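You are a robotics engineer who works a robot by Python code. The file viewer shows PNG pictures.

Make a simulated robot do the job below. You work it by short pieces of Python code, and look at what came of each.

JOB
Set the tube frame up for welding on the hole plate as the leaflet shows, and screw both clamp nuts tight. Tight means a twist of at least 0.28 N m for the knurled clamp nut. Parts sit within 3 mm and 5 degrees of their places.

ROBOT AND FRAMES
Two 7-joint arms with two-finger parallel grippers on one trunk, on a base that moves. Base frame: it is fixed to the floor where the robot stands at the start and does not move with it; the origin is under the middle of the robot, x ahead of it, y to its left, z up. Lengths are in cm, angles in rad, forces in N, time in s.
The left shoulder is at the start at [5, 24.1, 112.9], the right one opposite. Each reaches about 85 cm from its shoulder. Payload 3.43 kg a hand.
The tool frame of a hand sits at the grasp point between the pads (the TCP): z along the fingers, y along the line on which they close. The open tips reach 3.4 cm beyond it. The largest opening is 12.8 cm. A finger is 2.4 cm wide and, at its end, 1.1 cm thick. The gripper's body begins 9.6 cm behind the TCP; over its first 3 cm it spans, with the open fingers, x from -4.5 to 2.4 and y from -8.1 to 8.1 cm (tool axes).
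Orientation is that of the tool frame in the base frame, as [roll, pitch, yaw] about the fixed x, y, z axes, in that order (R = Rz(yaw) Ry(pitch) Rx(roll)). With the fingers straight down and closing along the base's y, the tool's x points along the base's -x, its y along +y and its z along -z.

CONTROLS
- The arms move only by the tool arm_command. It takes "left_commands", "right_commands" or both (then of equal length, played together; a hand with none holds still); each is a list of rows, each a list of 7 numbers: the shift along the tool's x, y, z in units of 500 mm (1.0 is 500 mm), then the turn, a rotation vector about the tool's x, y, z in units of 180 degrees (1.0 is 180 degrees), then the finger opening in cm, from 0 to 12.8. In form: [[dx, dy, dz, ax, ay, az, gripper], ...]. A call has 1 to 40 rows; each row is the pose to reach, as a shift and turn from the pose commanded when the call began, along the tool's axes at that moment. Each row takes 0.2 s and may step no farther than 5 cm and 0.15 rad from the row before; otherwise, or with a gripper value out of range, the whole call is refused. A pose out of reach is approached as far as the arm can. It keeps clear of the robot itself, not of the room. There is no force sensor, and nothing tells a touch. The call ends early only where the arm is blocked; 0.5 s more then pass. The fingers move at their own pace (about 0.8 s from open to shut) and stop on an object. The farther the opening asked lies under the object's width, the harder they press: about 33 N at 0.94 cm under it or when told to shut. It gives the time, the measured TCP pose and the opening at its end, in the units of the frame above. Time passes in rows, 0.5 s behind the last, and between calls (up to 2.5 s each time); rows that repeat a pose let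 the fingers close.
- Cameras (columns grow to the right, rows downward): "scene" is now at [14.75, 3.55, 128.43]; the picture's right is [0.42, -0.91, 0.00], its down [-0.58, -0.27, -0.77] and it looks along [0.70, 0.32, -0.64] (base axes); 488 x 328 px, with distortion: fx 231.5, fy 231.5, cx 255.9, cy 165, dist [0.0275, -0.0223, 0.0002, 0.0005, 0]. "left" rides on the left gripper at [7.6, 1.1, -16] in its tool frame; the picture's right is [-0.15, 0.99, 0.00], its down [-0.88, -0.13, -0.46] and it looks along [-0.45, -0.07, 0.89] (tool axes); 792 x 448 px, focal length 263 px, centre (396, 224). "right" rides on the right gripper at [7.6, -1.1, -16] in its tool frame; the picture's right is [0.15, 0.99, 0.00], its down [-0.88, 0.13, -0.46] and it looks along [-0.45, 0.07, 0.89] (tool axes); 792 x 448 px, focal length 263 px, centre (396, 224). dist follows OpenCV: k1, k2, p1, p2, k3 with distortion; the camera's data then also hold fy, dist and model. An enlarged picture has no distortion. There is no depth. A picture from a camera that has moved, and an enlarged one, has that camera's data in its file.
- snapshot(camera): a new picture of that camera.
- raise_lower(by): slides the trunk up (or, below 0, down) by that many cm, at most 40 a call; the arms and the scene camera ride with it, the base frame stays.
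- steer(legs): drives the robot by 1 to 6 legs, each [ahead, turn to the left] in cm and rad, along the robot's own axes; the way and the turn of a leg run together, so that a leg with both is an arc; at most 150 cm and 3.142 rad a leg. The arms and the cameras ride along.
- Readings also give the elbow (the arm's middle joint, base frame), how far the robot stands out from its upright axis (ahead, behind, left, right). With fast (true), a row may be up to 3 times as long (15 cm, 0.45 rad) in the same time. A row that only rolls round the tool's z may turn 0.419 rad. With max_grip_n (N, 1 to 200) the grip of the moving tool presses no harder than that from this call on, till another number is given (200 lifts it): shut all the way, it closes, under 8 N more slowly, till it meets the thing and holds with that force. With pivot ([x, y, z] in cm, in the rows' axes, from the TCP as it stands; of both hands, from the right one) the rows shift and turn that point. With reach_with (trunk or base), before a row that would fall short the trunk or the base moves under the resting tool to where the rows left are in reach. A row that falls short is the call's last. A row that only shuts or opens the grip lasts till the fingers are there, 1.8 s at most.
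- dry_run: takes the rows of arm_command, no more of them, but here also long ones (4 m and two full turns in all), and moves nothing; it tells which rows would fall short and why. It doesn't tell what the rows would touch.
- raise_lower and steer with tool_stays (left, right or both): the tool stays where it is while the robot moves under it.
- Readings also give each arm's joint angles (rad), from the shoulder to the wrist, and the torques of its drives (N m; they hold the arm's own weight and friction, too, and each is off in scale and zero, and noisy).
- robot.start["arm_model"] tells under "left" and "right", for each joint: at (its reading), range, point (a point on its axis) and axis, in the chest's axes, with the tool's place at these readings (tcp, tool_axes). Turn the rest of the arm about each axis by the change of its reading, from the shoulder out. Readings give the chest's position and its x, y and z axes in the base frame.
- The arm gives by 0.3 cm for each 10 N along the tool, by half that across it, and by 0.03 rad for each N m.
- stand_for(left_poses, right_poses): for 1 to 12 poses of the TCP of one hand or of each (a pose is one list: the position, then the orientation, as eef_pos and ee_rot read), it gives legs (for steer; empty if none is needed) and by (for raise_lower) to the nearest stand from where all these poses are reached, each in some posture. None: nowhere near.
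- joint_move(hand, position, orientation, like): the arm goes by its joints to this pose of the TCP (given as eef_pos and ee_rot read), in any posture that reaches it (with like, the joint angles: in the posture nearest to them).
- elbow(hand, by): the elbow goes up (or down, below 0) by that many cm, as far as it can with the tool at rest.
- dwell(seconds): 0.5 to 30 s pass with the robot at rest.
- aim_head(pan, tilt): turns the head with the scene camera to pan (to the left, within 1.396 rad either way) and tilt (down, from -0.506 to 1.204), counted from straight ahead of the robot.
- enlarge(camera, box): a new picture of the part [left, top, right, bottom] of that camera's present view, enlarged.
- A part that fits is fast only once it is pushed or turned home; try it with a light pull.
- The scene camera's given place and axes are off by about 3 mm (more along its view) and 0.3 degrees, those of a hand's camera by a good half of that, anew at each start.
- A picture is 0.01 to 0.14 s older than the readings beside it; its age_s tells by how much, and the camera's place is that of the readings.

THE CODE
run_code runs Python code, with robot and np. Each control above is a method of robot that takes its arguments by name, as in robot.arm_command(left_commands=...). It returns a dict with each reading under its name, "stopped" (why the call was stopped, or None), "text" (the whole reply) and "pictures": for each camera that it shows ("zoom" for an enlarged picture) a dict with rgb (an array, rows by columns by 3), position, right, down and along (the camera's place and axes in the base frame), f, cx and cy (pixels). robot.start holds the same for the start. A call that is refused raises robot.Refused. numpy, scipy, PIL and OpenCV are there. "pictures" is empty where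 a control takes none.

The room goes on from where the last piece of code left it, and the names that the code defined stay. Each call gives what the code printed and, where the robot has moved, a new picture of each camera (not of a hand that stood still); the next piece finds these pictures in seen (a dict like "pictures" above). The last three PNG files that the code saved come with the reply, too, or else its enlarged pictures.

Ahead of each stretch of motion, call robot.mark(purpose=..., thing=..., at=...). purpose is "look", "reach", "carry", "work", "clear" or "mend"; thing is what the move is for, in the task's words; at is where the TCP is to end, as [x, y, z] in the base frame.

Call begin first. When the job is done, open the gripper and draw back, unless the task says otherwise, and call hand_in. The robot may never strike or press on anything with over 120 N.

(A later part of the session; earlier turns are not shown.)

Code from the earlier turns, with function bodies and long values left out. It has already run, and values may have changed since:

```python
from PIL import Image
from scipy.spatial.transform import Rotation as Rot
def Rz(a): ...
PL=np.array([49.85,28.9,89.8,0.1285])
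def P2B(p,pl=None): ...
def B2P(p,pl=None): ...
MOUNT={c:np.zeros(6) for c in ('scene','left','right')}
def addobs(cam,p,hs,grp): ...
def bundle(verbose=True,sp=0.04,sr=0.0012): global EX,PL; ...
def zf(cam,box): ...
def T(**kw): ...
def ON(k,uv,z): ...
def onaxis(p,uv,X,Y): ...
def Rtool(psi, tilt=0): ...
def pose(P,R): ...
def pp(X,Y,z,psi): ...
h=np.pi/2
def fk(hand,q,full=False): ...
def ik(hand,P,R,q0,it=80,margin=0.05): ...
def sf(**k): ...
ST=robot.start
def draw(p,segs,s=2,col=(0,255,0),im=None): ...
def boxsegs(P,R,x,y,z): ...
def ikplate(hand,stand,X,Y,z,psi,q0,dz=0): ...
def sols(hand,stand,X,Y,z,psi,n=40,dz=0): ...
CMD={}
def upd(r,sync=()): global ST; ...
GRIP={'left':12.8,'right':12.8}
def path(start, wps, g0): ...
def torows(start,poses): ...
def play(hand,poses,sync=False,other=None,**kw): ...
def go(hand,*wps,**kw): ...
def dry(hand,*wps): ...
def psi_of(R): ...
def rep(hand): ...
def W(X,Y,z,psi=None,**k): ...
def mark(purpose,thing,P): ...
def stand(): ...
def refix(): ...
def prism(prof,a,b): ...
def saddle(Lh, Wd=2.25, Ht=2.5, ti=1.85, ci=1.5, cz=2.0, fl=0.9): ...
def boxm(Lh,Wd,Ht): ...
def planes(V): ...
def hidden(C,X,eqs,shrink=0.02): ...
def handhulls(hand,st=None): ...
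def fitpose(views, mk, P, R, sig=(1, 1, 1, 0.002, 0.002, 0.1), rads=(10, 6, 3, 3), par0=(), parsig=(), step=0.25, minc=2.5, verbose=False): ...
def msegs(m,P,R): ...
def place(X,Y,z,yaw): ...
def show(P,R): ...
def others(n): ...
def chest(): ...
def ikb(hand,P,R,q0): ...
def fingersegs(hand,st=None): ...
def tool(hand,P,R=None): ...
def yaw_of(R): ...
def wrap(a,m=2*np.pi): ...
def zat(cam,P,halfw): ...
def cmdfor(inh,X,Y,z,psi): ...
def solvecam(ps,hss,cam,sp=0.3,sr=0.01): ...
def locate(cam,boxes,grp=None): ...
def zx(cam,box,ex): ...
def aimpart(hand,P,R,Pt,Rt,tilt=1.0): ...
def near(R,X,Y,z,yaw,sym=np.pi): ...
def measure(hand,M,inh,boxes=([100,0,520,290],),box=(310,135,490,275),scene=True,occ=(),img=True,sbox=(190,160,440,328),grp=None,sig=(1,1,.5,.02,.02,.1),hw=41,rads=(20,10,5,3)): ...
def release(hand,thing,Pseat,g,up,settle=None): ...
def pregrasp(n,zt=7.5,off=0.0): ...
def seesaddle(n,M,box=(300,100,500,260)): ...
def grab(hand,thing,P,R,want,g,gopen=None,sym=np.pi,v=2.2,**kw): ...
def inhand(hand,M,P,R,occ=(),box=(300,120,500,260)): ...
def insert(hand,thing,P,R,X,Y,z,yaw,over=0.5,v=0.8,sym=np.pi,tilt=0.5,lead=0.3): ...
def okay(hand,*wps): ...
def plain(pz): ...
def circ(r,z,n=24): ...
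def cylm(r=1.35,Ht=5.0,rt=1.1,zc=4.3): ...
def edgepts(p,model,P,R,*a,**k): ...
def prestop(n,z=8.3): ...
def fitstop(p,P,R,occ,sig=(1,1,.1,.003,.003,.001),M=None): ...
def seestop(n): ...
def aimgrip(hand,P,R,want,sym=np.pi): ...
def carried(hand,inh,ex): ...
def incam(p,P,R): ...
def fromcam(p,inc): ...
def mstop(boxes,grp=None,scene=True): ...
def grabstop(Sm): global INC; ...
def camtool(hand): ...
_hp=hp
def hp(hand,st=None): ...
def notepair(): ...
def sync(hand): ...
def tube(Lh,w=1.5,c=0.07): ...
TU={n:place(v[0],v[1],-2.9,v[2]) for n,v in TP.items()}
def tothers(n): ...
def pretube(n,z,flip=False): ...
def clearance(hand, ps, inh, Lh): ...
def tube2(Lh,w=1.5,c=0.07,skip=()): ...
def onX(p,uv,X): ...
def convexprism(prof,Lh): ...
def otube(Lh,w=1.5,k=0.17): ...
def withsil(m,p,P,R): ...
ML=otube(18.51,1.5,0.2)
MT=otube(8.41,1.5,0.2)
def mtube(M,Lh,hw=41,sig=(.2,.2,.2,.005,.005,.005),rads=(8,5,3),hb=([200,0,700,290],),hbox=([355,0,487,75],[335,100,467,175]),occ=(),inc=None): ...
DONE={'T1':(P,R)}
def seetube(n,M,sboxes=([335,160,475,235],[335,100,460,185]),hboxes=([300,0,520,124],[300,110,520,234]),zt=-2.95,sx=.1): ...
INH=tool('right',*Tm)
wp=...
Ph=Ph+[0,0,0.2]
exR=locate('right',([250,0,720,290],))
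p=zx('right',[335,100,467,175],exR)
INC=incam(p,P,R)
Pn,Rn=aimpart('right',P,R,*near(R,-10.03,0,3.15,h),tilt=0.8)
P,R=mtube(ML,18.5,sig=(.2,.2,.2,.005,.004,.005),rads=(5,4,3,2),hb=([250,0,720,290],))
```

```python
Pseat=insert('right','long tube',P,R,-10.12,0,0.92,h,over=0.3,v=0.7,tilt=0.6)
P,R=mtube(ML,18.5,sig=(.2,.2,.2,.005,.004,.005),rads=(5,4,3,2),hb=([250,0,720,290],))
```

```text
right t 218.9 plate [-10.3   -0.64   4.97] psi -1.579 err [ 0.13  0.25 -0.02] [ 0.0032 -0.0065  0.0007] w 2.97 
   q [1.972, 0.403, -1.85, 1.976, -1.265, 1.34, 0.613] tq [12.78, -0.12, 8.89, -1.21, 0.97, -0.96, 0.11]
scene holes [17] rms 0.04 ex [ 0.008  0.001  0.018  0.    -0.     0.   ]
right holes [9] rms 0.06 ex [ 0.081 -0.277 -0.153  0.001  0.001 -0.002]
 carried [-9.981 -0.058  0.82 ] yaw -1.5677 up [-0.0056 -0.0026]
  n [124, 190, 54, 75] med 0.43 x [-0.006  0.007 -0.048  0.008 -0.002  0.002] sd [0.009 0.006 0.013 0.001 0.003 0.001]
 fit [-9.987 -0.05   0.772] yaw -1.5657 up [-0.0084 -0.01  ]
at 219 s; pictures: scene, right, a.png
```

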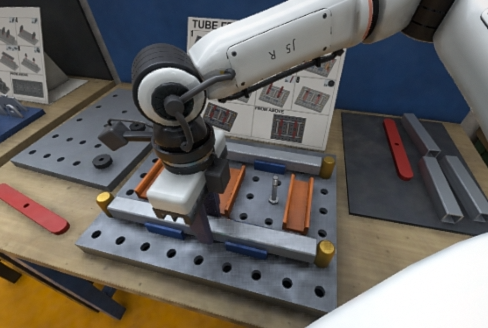

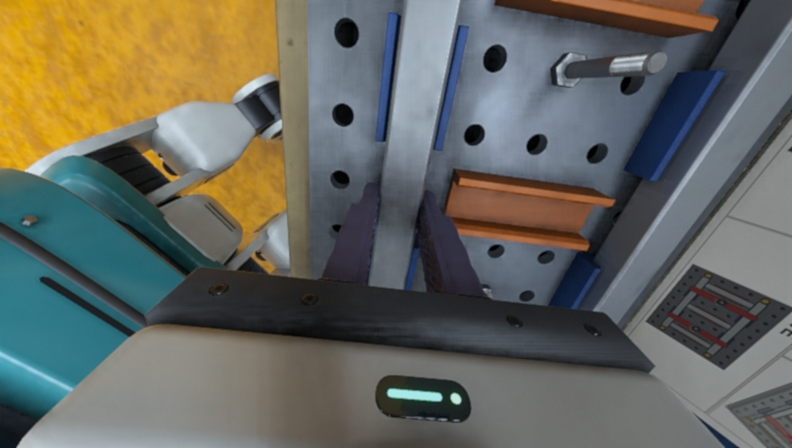

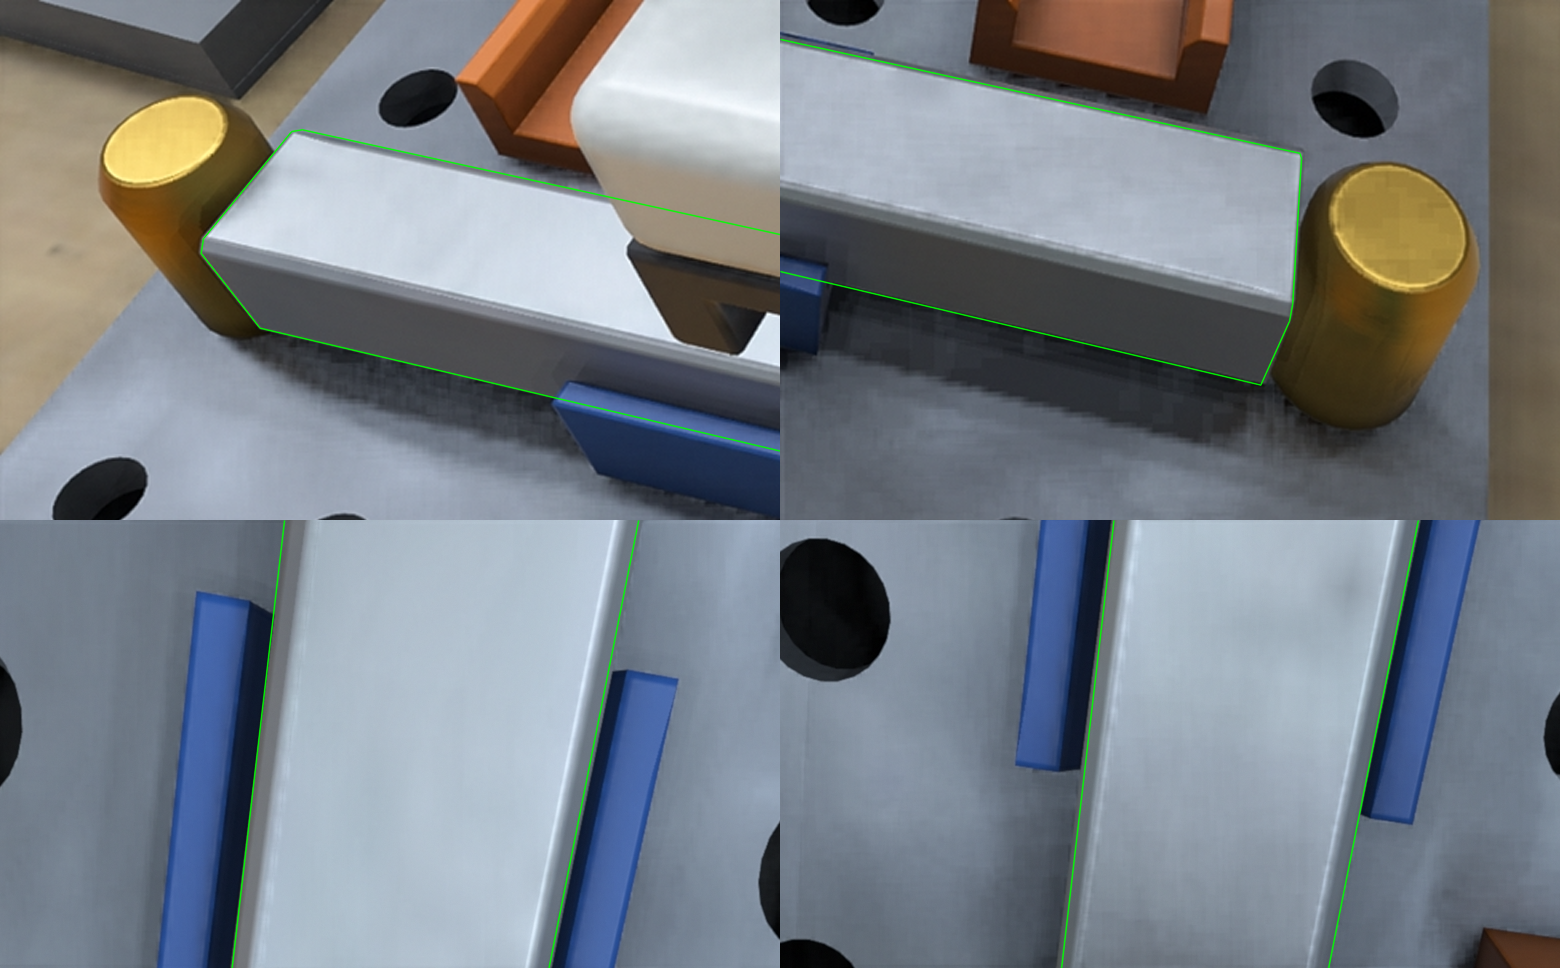

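```python
DONE['T2']=(P,R); TU.pop('T2')
release('right','long tube',Pseat+[0,0,-0.1],4.2,5.5); notepair()
locate('right',([250,0,720,290],),'right22')
old=PL.copy(); bundle(verbose=False,sp=0.08,sr=0.0015); refix(); print(PL,old,MOUNT)
ex=locate('right',([250,0,720,290],))
Pg,Rg=pretube('T3',5.4); mark('reach','short tube',Pg)
wp=[dict(P=P2B([-8,-12,13]),R=Rtool(-1.25+PL[3]),r=6),dict(P=P2B([5,-32,11.5]),R=Rtool(-0.4+PL[3]),r=8),dict(P=Pg+[0,0,1.5],R=Rg,r=2),dict(P=Pg,v=2)]
okay('right',*wp); go('right',*wp); notepair()
Tm=seetube('T3',MT,sboxes=([385,145,475,235],),hboxes=([290,20,530,156],[290,140,530,276]),sx=1)
```

```text
right t 220.7 plate [-10.3   -0.73  10.67] psi -1.576 err [ 0.12  0.16 -0.02] [0.0029 0.0032 0.0031] w 4.2 
   q [2.066, 0.419, -1.777, 1.932, -1.131, 1.433, 0.565] tq [11.82, 0.88, 5.85, -1.88, 0.11, -0.05, 0.02]
right holes [11] rms 0.06 ex [-0.11  -0.352 -0.112  0.001  0.     0.   ]
[50.11047772 28.69113563 89.55855951  0.12684455] [50.08335915 28.84759027 89.52992727  0.12774232] {'scene': array([ 2.20381246e-01,  3.35207982e-01, -5.14783116e-02,  1.67694365e-04,
        4.43506984e-03,  3.91177297e-03]), 'left': array([-0.05091866,  0.08654258, -0.05677269,  0.00054415,  0.00094366,
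       -0.00221933]), 'right': array([-0.1715953 , -0.01885202, -0.07040241,  0.0004531 ,  0.00018383,
        0.00148202])}
right holes [11] rms 0.06 ex [-0.049 -0.139 -0.031  0.001  0.     0.001]
right t 224.3 plate [ 13.36 -44.24   5.34] psi 0.030 err [-0.12  0.32 -0.06] [-0.004  -0.002  -0.0001] w 4.2 
   q [1.829, 1.899, -1.6, 1.96, -1.569, 1.801, -2.412] tq [2.09, -2.14, 6.18, 0.63, -0.01, -0.08, 0.07]
scene holes [22] rms 0.04 ex [ 0.016  0.008 -0.002  0.     0.     0.   ]
  n [322] med 0.08 x [ 0.236 -0.322 -0.     0.    -0.     0.   ] sd [0.017 0.006 0.003 0.001 0.001 0.001]
scene [ 13.667 -44.759  -2.95 ] yaw 0.0302 up [-0.0002  0.    ]
  n [109, 172] med 0.23 x [-0.022  0.085  0.048  0.     0.    -0.003] sd [0.008 0.006 0.017 0.002 0.002 0.001]
hand [ 13.656 -44.672  -2.902] yaw 0.0271 up [-0.0002 -0.0003] [-0.27 -0.41  8.25]
at 224 s; pictures: scene, right, a.png, b.png
```

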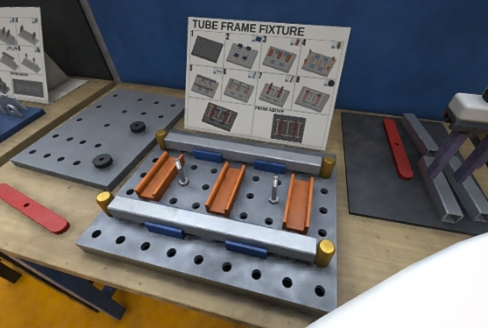

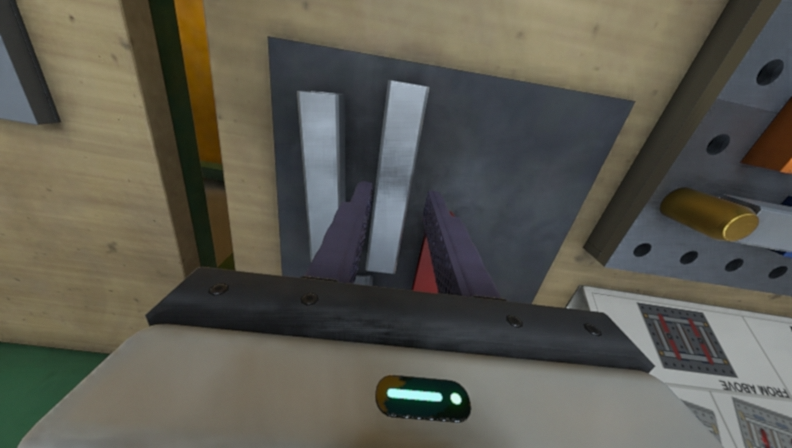

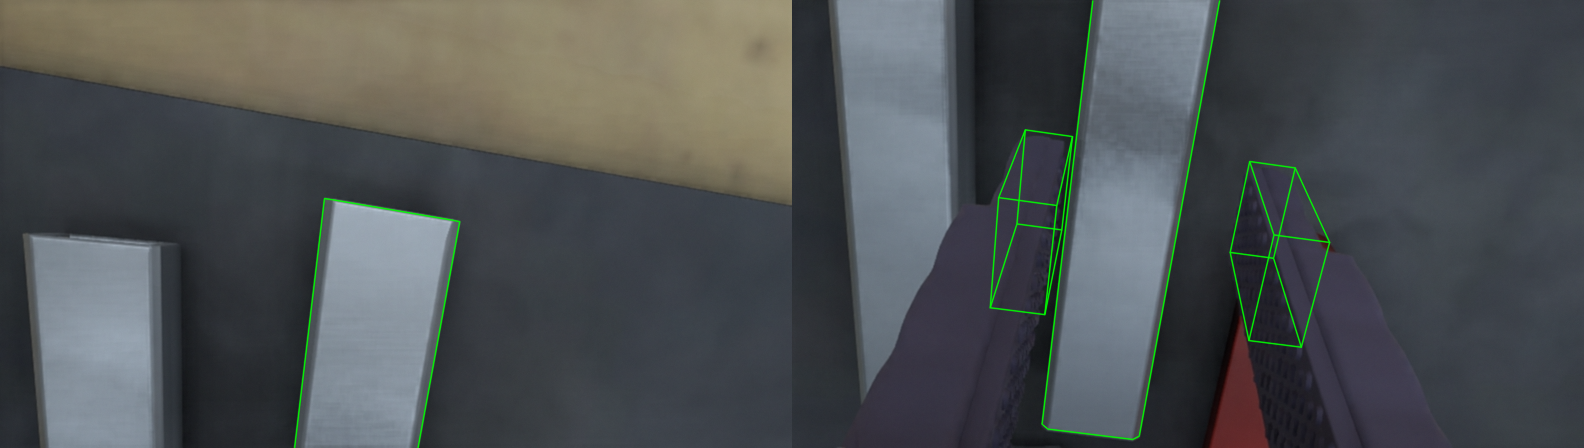

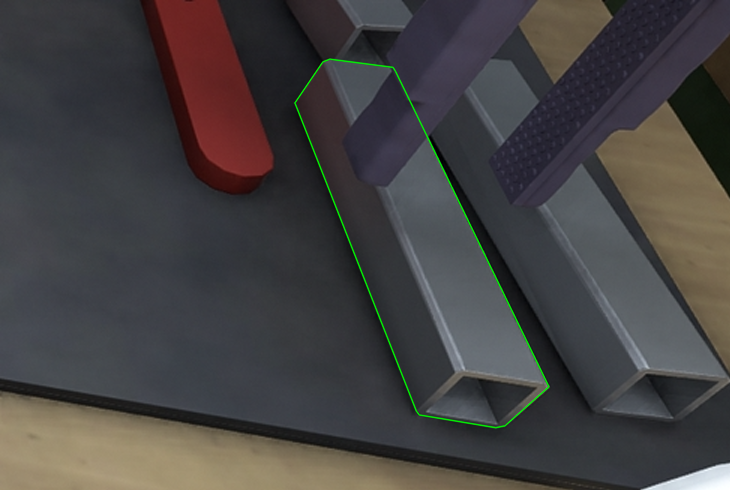

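```python
FY=0.05
HB=([300,0,520,124],[300,165,500,278])
def grabshort(Tm,n):
    global INC,INH
    grab('right','short tube',*Tm,(0,0.05,5.25),1.6,v=1.5); notepair()
    assert 2.7<ST['right_gripper_width']<3.1
    ph=[zf('right',b) for b in HB]; Pt,Rt=hp('right'); t=tool('right',Tm[0]); t[1]=0.05
    P,R=fitpose([(p,handhulls('right')) for p in ph],MT,Pt+Rt@t,Tm[1],sig=(.3,.3,.05,.002,.002,.02),rads=(20,10,4),step=.12,minc=1.5,verbose=True)
    INH=tool('right',P,R); INC=incam(ph[0],P,R); print(show(P,R),INH[0].round(2))
    Image.fromarray(np.hstack([draw(p,msegs(withsil(MT,p,P,R),P,R)+fingersegs('right'),1) for p in ph])).save('b.png')
    TU.pop(n)
grabshort(Tm,'T3')
def bias(hand): return ((hp(hand)[0]+_hp(hand)[0])/2-CMD[hand][0])
Ph,Rh=cmdfor(INH,0,15,4.9,0); Ph=Ph-bias('right')*[.7,.7,0]; P0=CMD['right'][0]
wp=[dict(P=P0+[0,0,2.0],v=1.5),dict(P=P0+Rz(PL[3])@[-3,4,11.8],r=4),dict(P=Ph+Rz(PL[3])@[0,-0.3,4.4],R=Rh,r=2.0),dict(P=Ph,v=1.5)]
ps=path(CMD['right'],wp,GRIP['right']); cl=clearance('right',ps,INH,8.4); print(len(ps),cl); assert cl.min()>1
okay('right',*wp)
mark('carry','short tube',Ph)
go('right',*wp); notepair()
P,R=mtube(MT,8.4,sig=(.2,.2,.1,.004,.005,.005),rads=(8,5,3),hb=([100,0,720,290],),hbox=HB)
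```

```text
right t 226.0 plate [ 13.66 -44.65   2.32] psi 0.029 err [-0.12  0.39 -0.08] [-0.0031 -0.0022  0.0022] w 2.97 
   q [1.784, 1.918, -1.662, 1.951, -1.6, 1.7, -2.438] tq [1.63, -2.23, 6.19, 0.4, 0.0, 0.07, 0.06]
  n [67, 60] med 0.09 x [-0.03   0.004  0.053  0.     0.     0.002] sd [0.008 0.007 0.03  0.002 0.002 0.001]
[ 13.626 -44.612  -2.849] yaw 0.0288 up [ 0.0002 -0.0004] [0.04 0.06 5.17]
22 [2.1 2.5 9. ]
right t 230.9 plate [ 0.22 14.98 10.05] psi -0.000 err [ 0.11  0.31 -0.03] [ 0.0011 -0.0044 -0.0003] w 2.97 
   q [1.745, 0.051, -1.539, 0.995, -1.45, 1.698, -1.489] tq [18.32, 0.62, 6.31, -0.82, 0.09, 0.01, -0.03]
scene holes [21] rms 0.05 ex [ 0.02  -0.004  0.022 -0.    -0.     0.   ]
right holes [11] rms 0.06 ex [ 0.027 -0.069 -0.011  0.001  0.    -0.001]
 carried [ 0.108 15.061  4.842] yaw -0.0000 up [-0.0008 -0.0045]
  n [175, 123, 67, 63] med 0.16 x [ 0.013  0.008 -0.119 -0.001 -0.002  0.   ] sd [0.004 0.009 0.007 0.003 0.001 0.001]
 fit [ 0.121 15.067  4.722] yaw 0.0004 up [-0.0022 -0.0032]
at 231 s; pictures: scene, right, b.png, a.png
```

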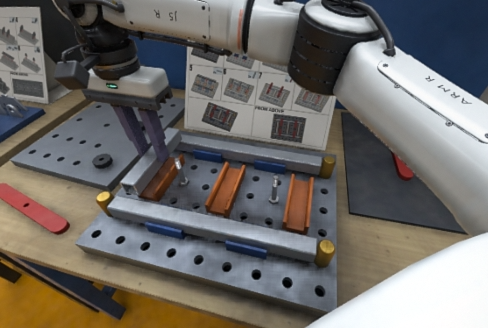

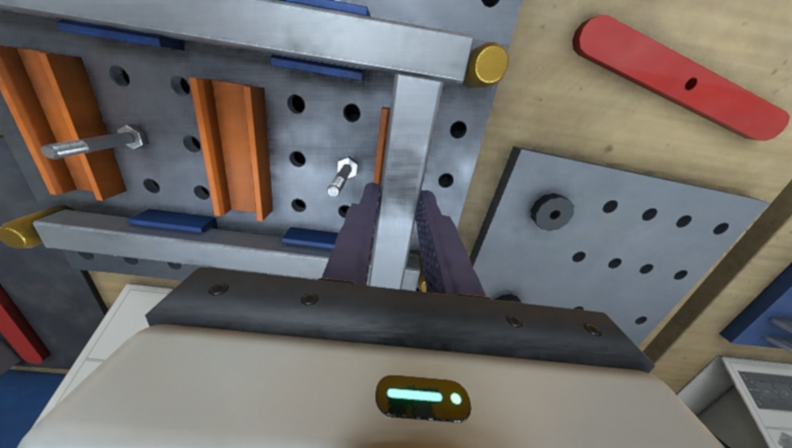

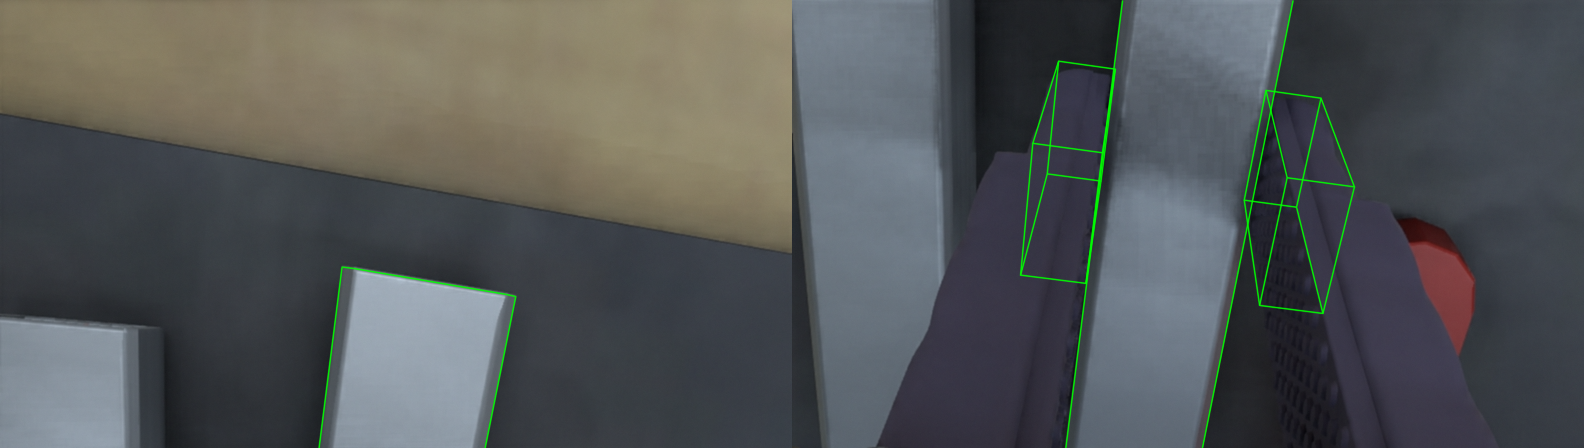

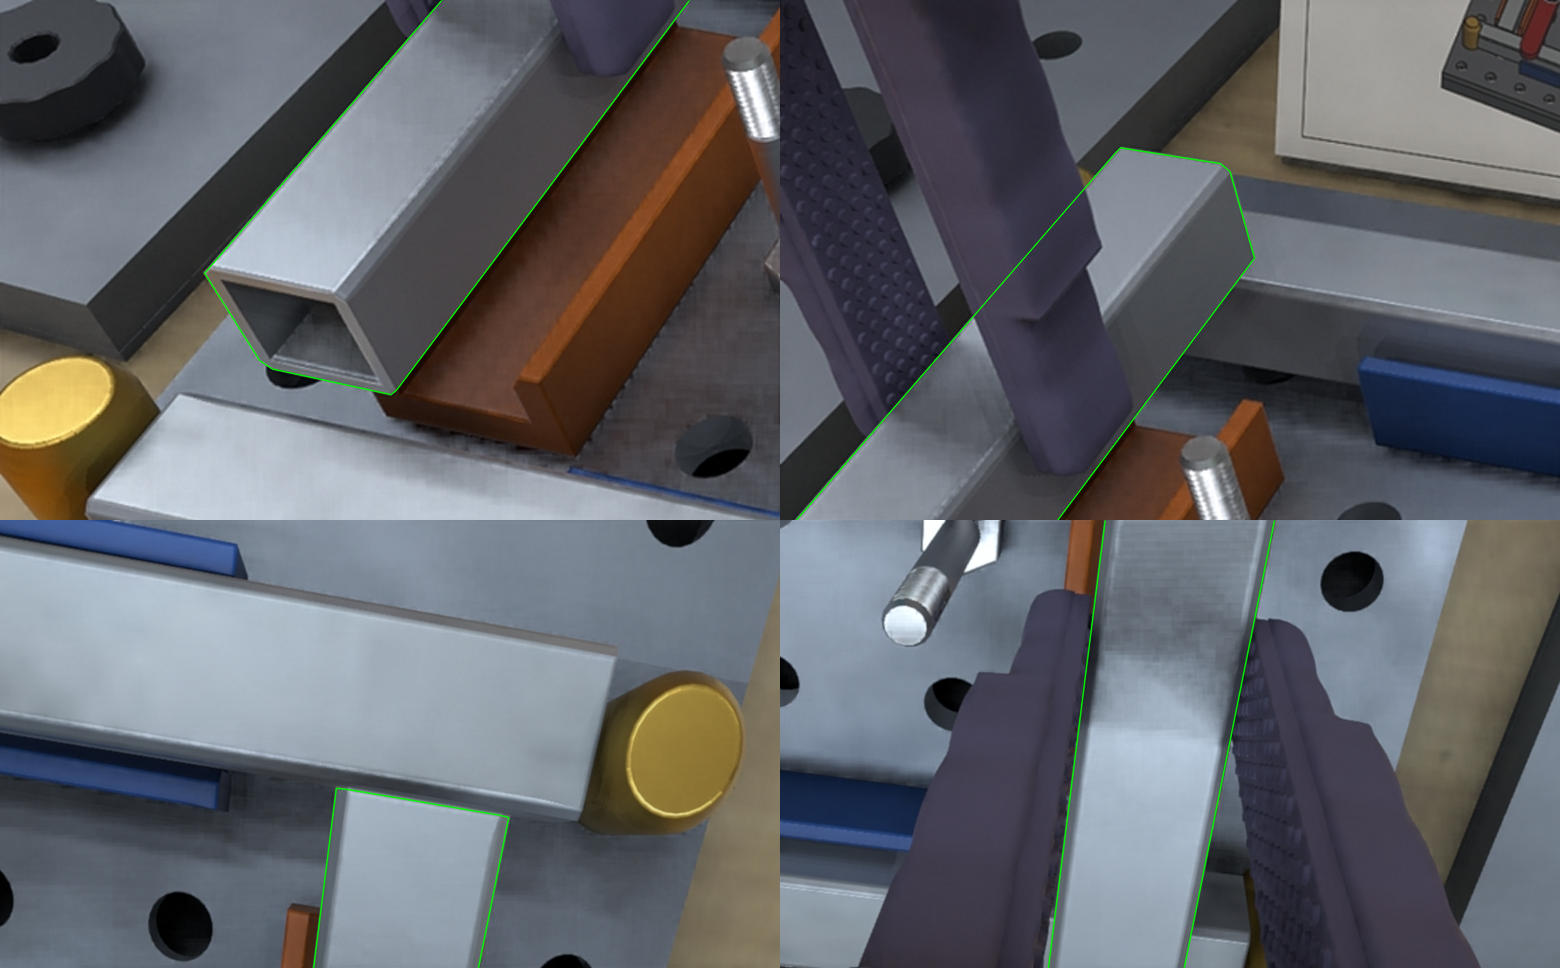

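```python
def setshort(P,R,Y,X=0.02):
    global INC
    ex=locate('right',([100,0,720,290],)); INC=incam(zx('right',HB[0],ex),P,R)
    Pn,Rn=aimpart('right',P,R,*near(R,X,Y,3.0,0),tilt=0.5); mark('carry','short tube',Pn)
    go('right',dict(P=np.r_[Pn[:2],CMD['right'][0][2]-0.25],R=Rn,v=.5),dict(P=Pn,v=0.6))
    P,R=mtube(MT,8.4,sig=(.1,.1,.1,.004,.005,.005),rads=(6,4,3),hb=([100,0,720,290],),hbox=HB)
    assert B2P(P)[2]<3.3 and abs(R[2,0])<0.02
    Pseat=insert('right','short tube',P,R,X,Y,0.93,0,over=0.25,v=0.7,tilt=0.5,lead=0.2)
    P,R=mtube(MT,8.4,sig=(.1,.1,.1,.004,.005,.005),rads=(6,4,3),hb=([100,0,720,290],),hbox=HB)
    return Pseat,P,R
Pseat,P,R=setshort(P,R,15)
```

```text
right holes [11] rms 0.06 ex [ 0.028 -0.068 -0.011  0.001  0.    -0.001]
right t 232.7 plate [-0.07 14.93  8.36] psi -0.002 err [-0.08  0.32  0.01] [-0.0004  0.001  -0.0015] w 2.97 
   q [1.717, 0.059, -1.55, 1.021, -1.459, 1.674, -1.475] tq [18.48, 0.8, 6.52, 0.09, 0.28, -0.14, 0.04]
scene holes [20] rms 0.05 ex [ 0.018  0.008 -0.008 -0.    -0.     0.   ]
right holes [10] rms 0.06 ex [-0.018 -0.009  0.044  0.001  0.001 -0.001]
 carried [-0.132 14.991  3.015] yaw -0.0009 up [ 0.0048 -0.001 ]
  n [174, 122, 68, 63] med 0.36 x [-0.027  0.005 -0.027  0.001 -0.002 -0.001] sd [0.005 0.01  0.009 0.004 0.001 0.001]
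 fit [-0.159 14.999  2.988] yaw -0.0016 up [ 0.0027 -0.0012]
right t 233.7 plate [ 0.14 14.82  6.19] psi 0.001 err [-0.05  0.2   0.15] [ 0.0028  0.0017 -0.0004] w 2.97 
   q [1.682, 0.072, -1.566, 1.044, -1.48, 1.635, -1.47] tq [17.35, 1.3, 5.62, 0.1, 0.19, 0.46, 0.05]
scene holes [21] rms 0.04 ex [ 0.017  0.005  0.01  -0.    -0.     0.   ]
right holes [10] rms 0.21 ex [ 0.016 -0.06  -0.08  -0.004  0.003  0.001]
 carried [ 0.073 14.963  0.969] yaw 0.0009 up [-0.0005 -0.0064]
  n [124, 117, 68, 61] med 0.45 x [-0.055  0.007 -0.024 -0.001  0.007  0.001] sd [0.005 0.011 0.01  0.004 0.001 0.001]
 fit [ 0.019 14.976  0.945] yaw 0.0020 up [ 0.0064 -0.0067]
at 234 s; pictures: scene, right, a.png
```

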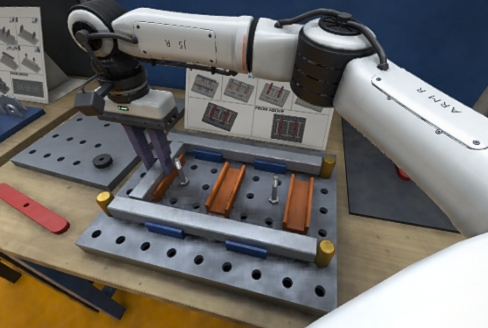

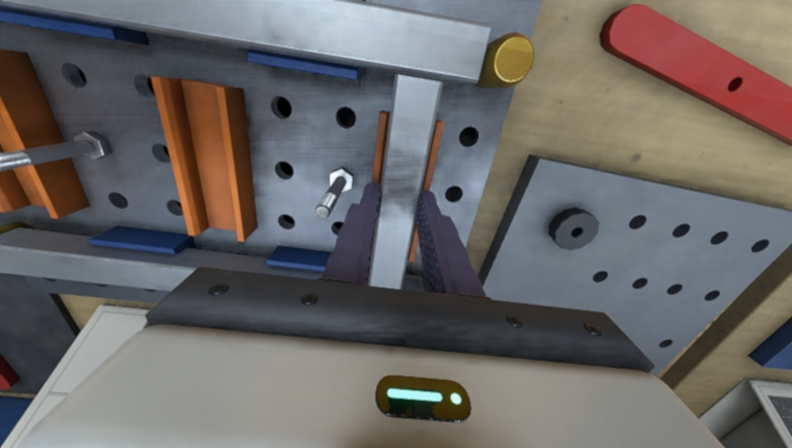

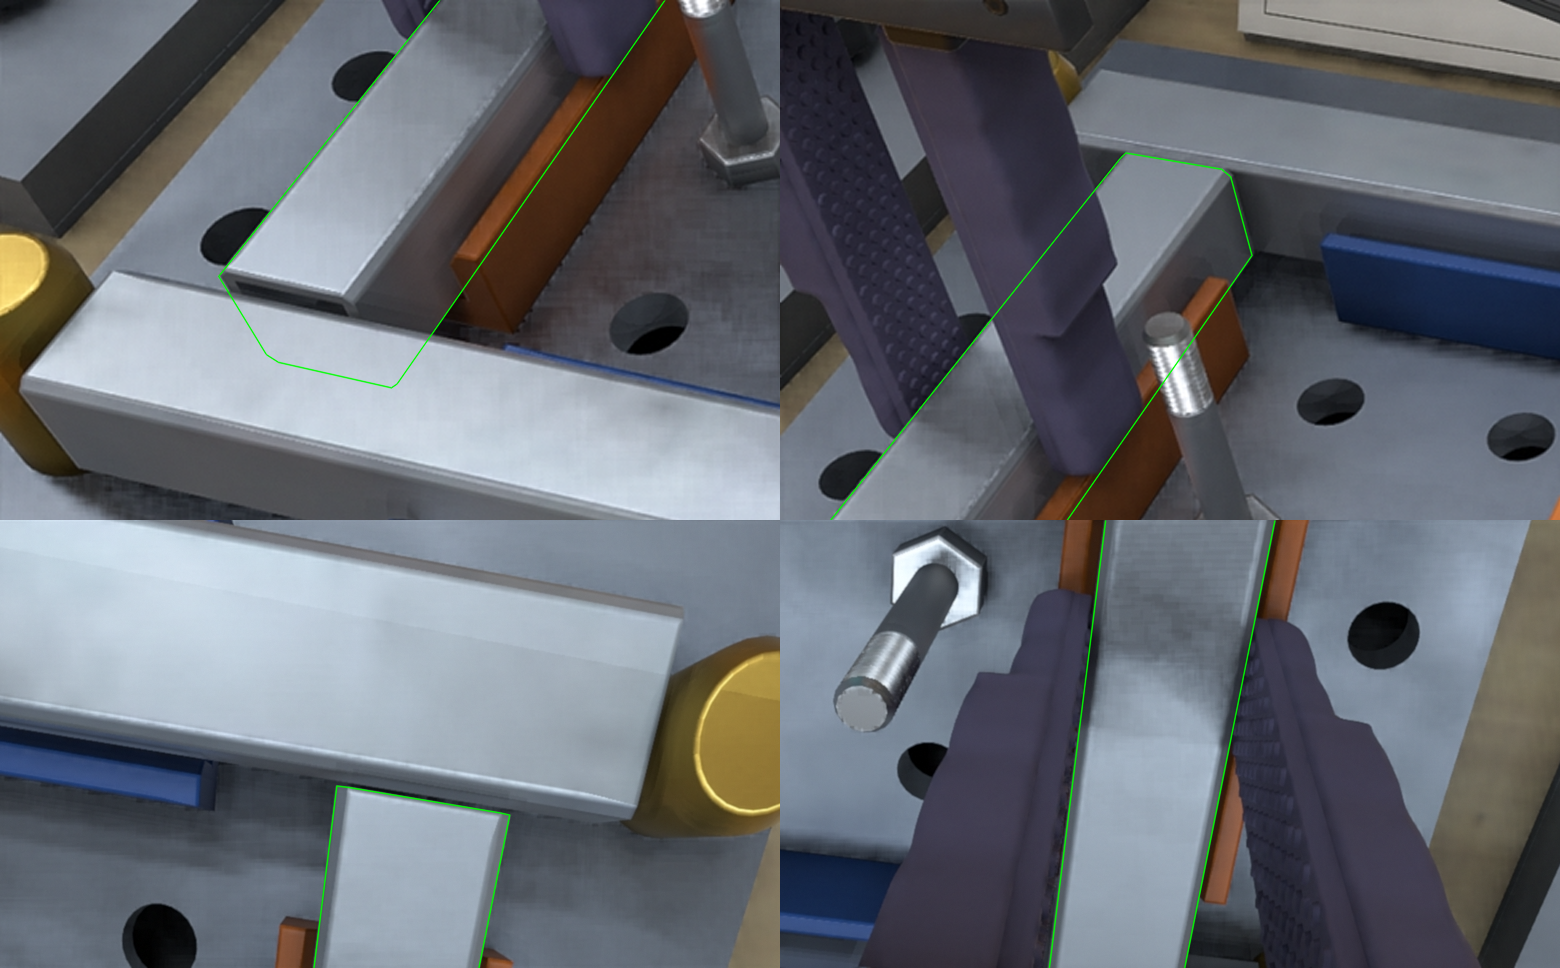

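```python
release('right','short tube',Pseat+[0,0,-0.08],4.2,4.0); notepair()
Pg,Rg=pretube('T4',5.4); Pg=Pg-bias('right')*[.7,.7,0]+Rz(PL[3])@[0.1,-0.1,0]; mark('reach','short tube',Pg)
P0=CMD['right'][0]
wp=[dict(P=P0+Rz(PL[3])@[1.5,0,2.7],r=2),dict(P=P2B([8,-16,13]),r=10),dict(P=Pg+[0,0,2],R=Rg,r=3),dict(P=Pg,v=2)]
okay('right',*wp); go('right',*wp); notepair()
Tm=seetube('T4',MT,sboxes=([385,145,488,235],),hboxes=([290,20,530,156],[290,140,530,276]),sx=1)
```

```text
right t 235.6 plate [ 0.19 14.88 10.18] psi -0.000 err [ 0.    0.27 -0.04] [ 0.004   0.001  -0.0016] w 4.15 
   q [1.745, 0.051, -1.534, 0.99, -1.447, 1.702, -1.494] tq [15.81, 0.35, 5.03, -0.5, 0.03, -0.17, -0.01]
right t 240.7 plate [ 15.58 -50.43   5.25] psi 0.097 err [ 0.03  0.39 -0.15] [-0.0037  0.0016 -0.0006] w 4.15 
   q [1.656, 1.944, -1.468, 1.782, -1.566, 1.759, -2.705] tq [0.83, -1.04, 6.33, -0.04, 0.06, -0.04, 0.08]
scene holes [21] rms 0.03 ex [ 0.027  0.016  0.     0.    -0.     0.   ]
  n [326] med 0.1 x [-0.081 -0.178 -0.     0.    -0.     0.001] sd [0.015 0.007 0.003 0.001 0.001 0.001]
scene [ 15.38  -50.602  -2.95 ] yaw 0.0982 up [-0.0003 -0.    ]
  n [116, 230] med 0.18 x [-0.066  0.119  0.035  0.     0.001 -0.003] sd [0.006 0.006 0.013 0.002 0.002 0.   ]
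hand [ 15.33  -50.476  -2.915] yaw 0.0956 up [ 0.0003 -0.0005] [0.24 0.01 8.17]
at 241 s; pictures: scene, right, a.png, b.png
```

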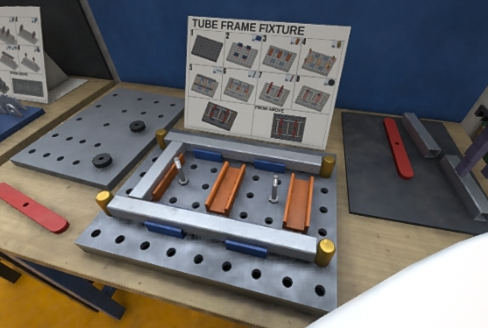

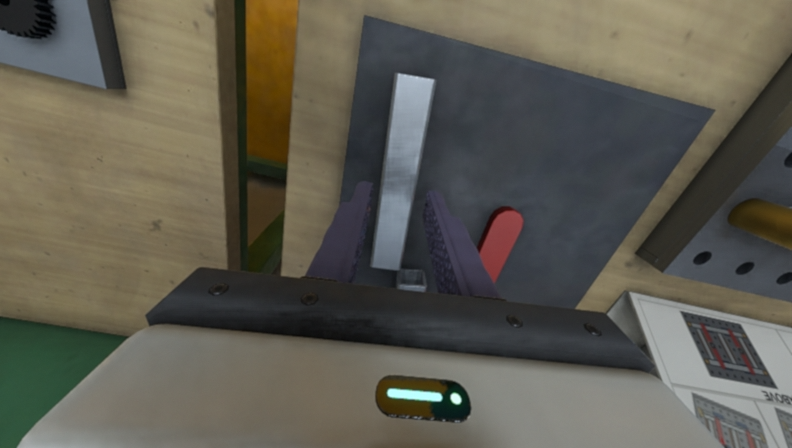

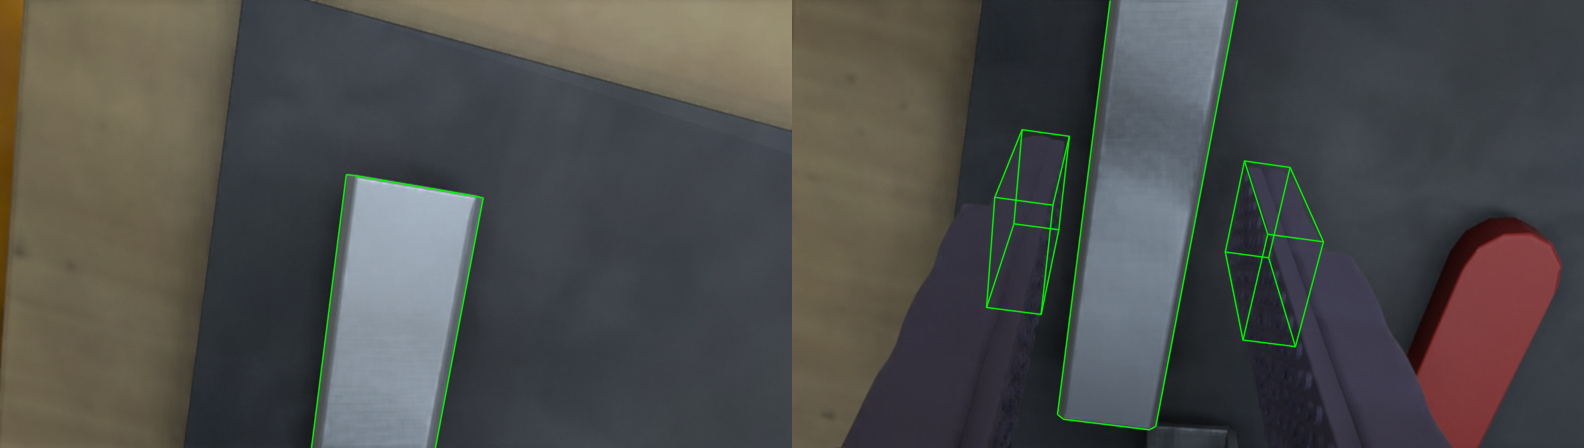

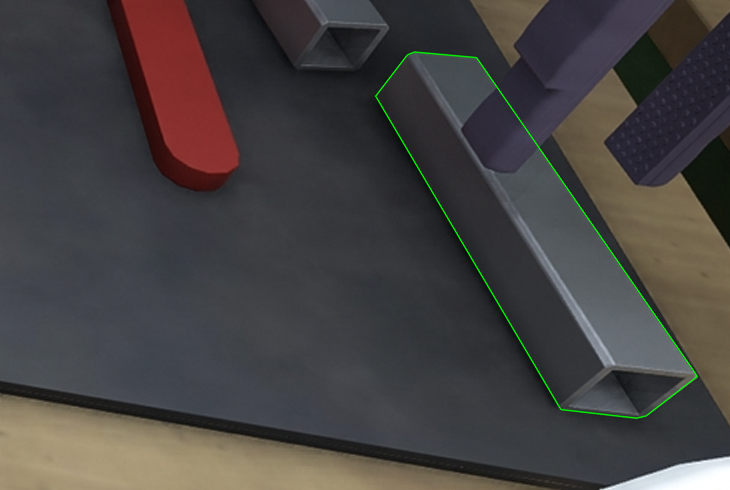

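```python
grabshort(Tm,'T4')
Ph,Rh=cmdfor(INH,0,0,4.9,0); Ph=Ph-Rz(PL[3])@[0,0.28,0]; P0=CMD['right'][0]
wp=[dict(P=P0+[0,0,2.0],v=1.5),dict(P=P0+Rz(PL[3])@[-3,4,11.8],r=4),dict(P=Ph+Rz(PL[3])@[0,-1,4.3],R=Rh,r=3),dict(P=Ph,v=1.5)]
ps=path(CMD['right'],wp,GRIP['right']); cl=clearance('right',ps,INH,8.4); print(len(ps),cl); assert cl.min()>1
okay('right',*wp)
mark('carry','short tube',Ph)
go('right',*wp); notepair()
P,R=mtube(MT,8.4,sig=(.2,.2,.1,.004,.005,.005),rads=(8,5,3),hb=([100,0,720,290],),hbox=HB)
```

```text
right t 242.3 plate [ 15.35 -50.73   2.68] psi 0.098 err [0.04 0.19 0.2 ] [0.0036 0.0037 0.0014] w 2.97 
   q [1.628, 1.969, -1.538, 1.792, -1.567, 1.662, -2.717] tq [0.86, -0.65, 6.49, 0.16, -0.07, 0.07, 0.06]
  n [67, 62] med 0.27 x [0.013 0.011 0.145 0.    0.001 0.003] sd [0.008 0.007 0.038 0.002 0.002 0.001]
[ 15.362 -50.645  -2.771] yaw 0.0990 up [ 0.0016 -0.0008] [-0.03  0.06  5.45]
20 [2.  4.2 9. ]
right t 246.8 plate [-0.1  -0.06 10.24] psi -0.003 err [-0.07  0.28 -0.11] [ 0.0025  0.0027 -0.0028] w 2.97 
   q [1.763, 0.557, -1.51, 1.731, -1.382, 1.7, -1.25] tq [15.01, 0.17, 7.76, -0.9, 0.13, -0.05, 0.0]
scene holes [19] rms 0.06 ex [ 0.018 -0.005  0.011 -0.    -0.     0.   ]
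right holes [15] rms 0.09 ex [ 0.14   0.055  0.074  0.    -0.     0.001]
 carried [-0.03   0.161  4.749] yaw -0.0026 up [0.0014 0.0001]
  n [172, 77, 90, 70] med 0.23 x [ 0.024 -0.034 -0.053 -0.012 -0.005 -0.002] sd [0.008 0.004 0.013 0.002 0.002 0.   ]
 fit [-0.01   0.124  4.696] yaw -0.0042 up [-0.0018  0.0127]
at 247 s; pictures: scene, right, b.png, a.png
```

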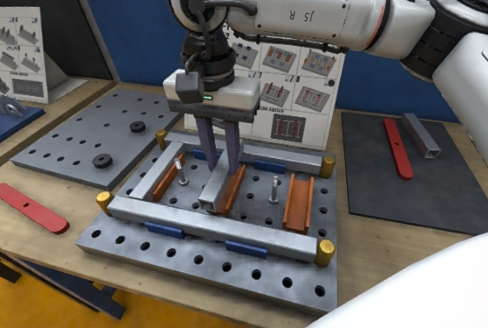

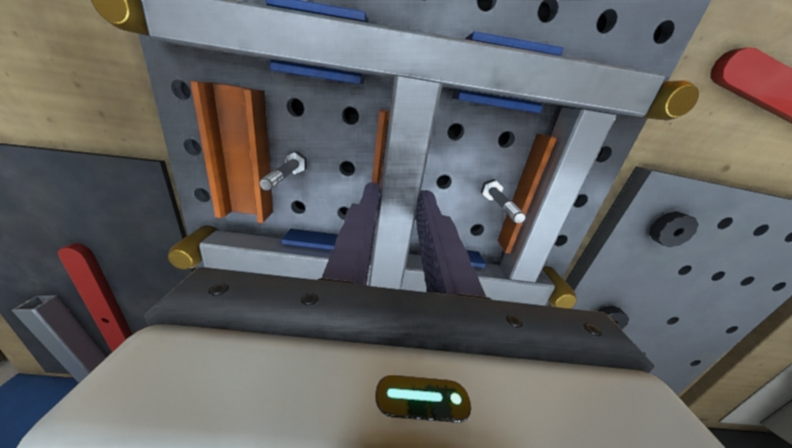

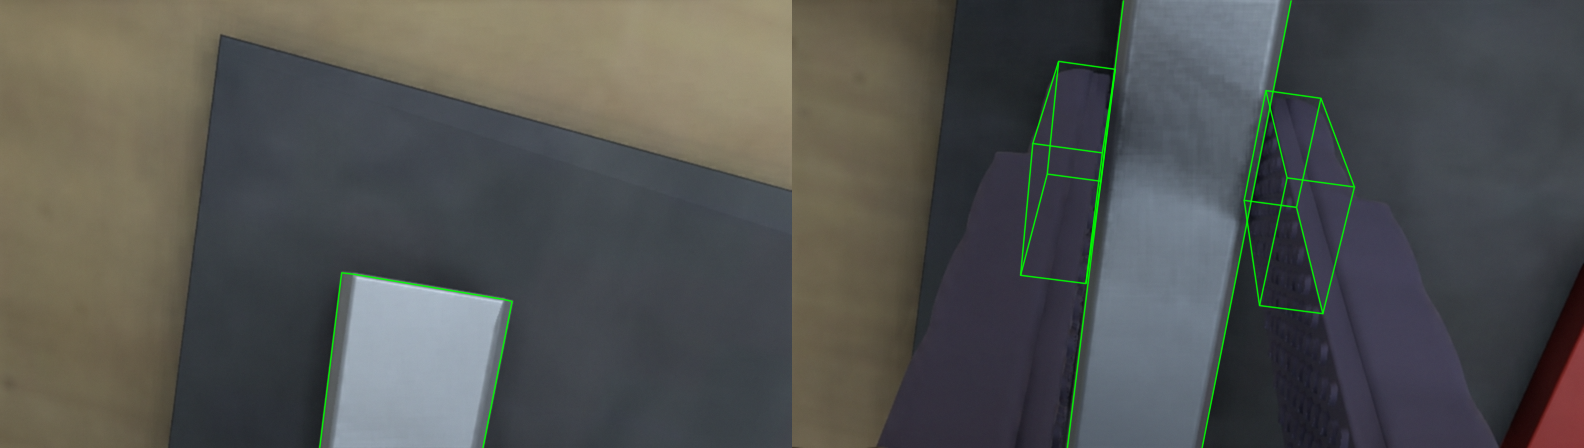

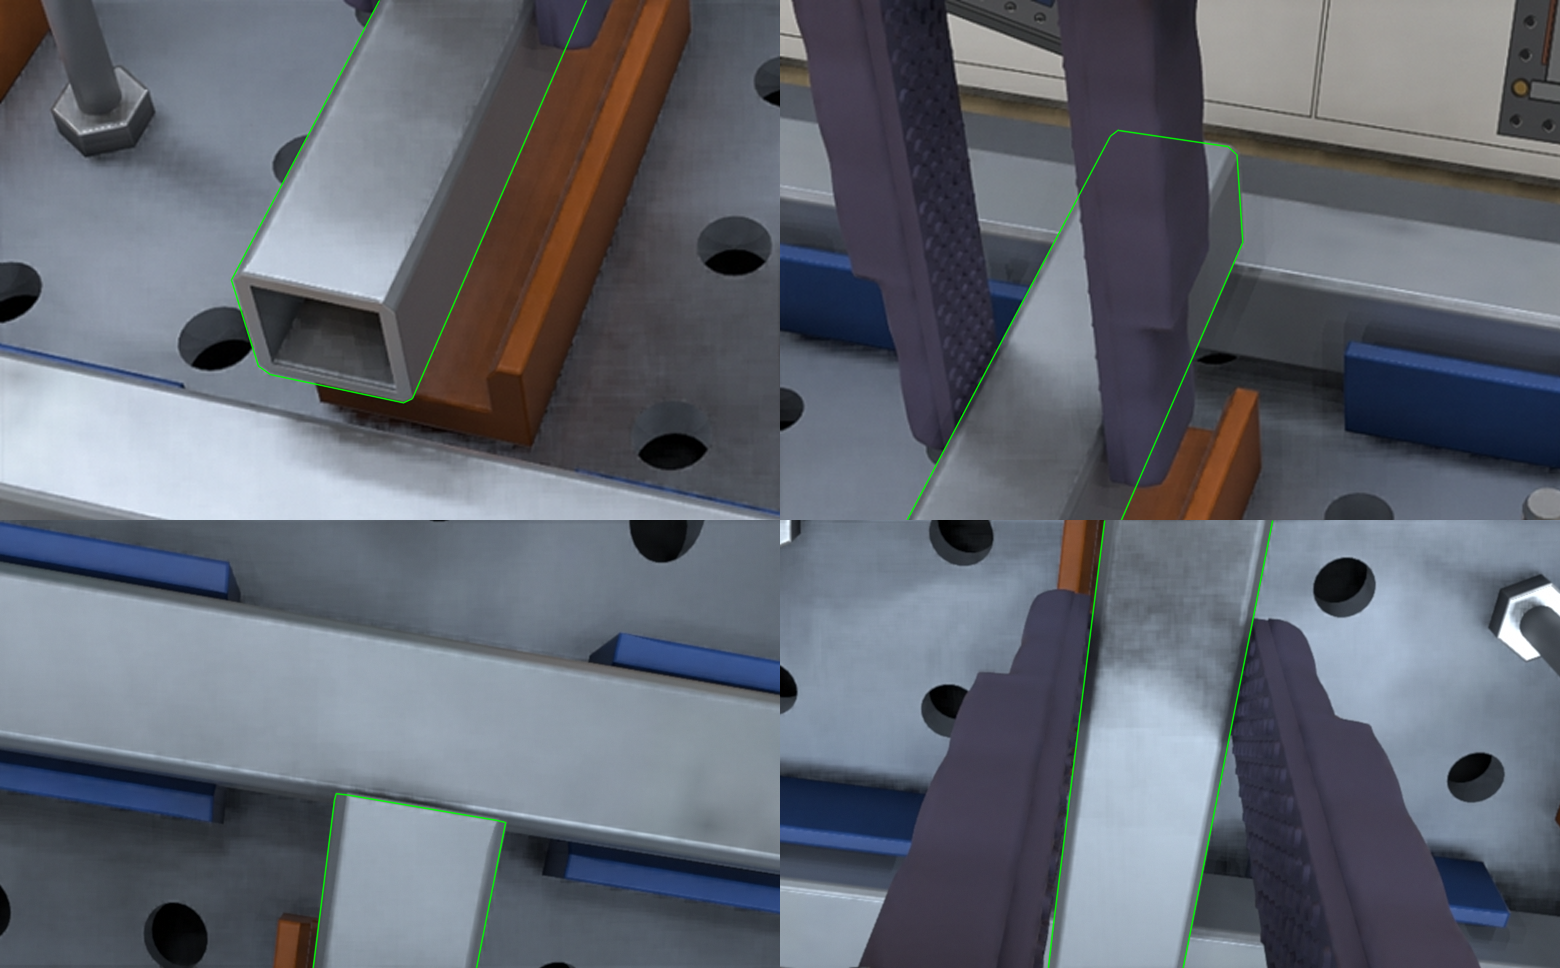

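```python
Pseat,P,R=setshort(P,R,0)
```

```text
right holes [15] rms 0.09 ex [ 0.139  0.054  0.074  0.    -0.     0.001]
right t 248.1 plate [-0.11 -0.34  8.53] psi 0.005 err [-0.11  0.16 -0.12] [-0.0051  0.001   0.0012] w 2.97 
   q [1.735, 0.574, -1.524, 1.758, -1.407, 1.676, -1.253] tq [15.02, 0.04, 8.08, -0.73, 0.12, -0.05, 0.0]
scene holes [19] rms 0.04 ex [ 0.028 -0.004  0.009 -0.    -0.     0.   ]
right holes [13] rms 0.06 ex [ 0.039  0.115 -0.033  0.     0.001  0.001]
 carried [ 0.01  -0.239  3.106] yaw 0.0050 up [-0.0029  0.0133]
  n [171, 65, 90, 54] med 0.23 x [-0.025 -0.009 -0.005 -0.004 -0.002  0.   ] sd [0.008 0.005 0.017 0.002 0.003 0.001]
 fit [-0.017 -0.245  3.101] yaw 0.0050 up [-0.0046  0.0174]
right t 249.1 plate [-0.07 -0.03  6.36] psi -0.003 err [-0.12  0.27  0.13] [-0.0046  0.0027 -0.0026] w 2.97 
   q [1.695, 0.578, -1.543, 1.77, -1.45, 1.632, -1.243] tq [14.95, -0.26, 7.21, -0.99, -0.07, -0.03, 0.04]
scene holes [20] rms 0.04 ex [ 0.008 -0.     0.02  -0.    -0.     0.   ]
right holes [11] rms 0.06 ex [-0.024  0.016 -0.052 -0.002  0.002 -0.   ]
 carried [-0.025  0.064  0.923] yaw -0.0028 up [-0.0006  0.0036]
  n [120, 69, 90, 59] med 0.24 x [-0.027  0.    -0.047 -0.006 -0.004 -0.001] sd [0.009 0.006 0.02  0.002 0.003 0.001]
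 fit [-0.051  0.068  0.877] yaw -0.0034 up [-0.0039  0.0099]
at 249 s; pictures: scene, right, a.png
```

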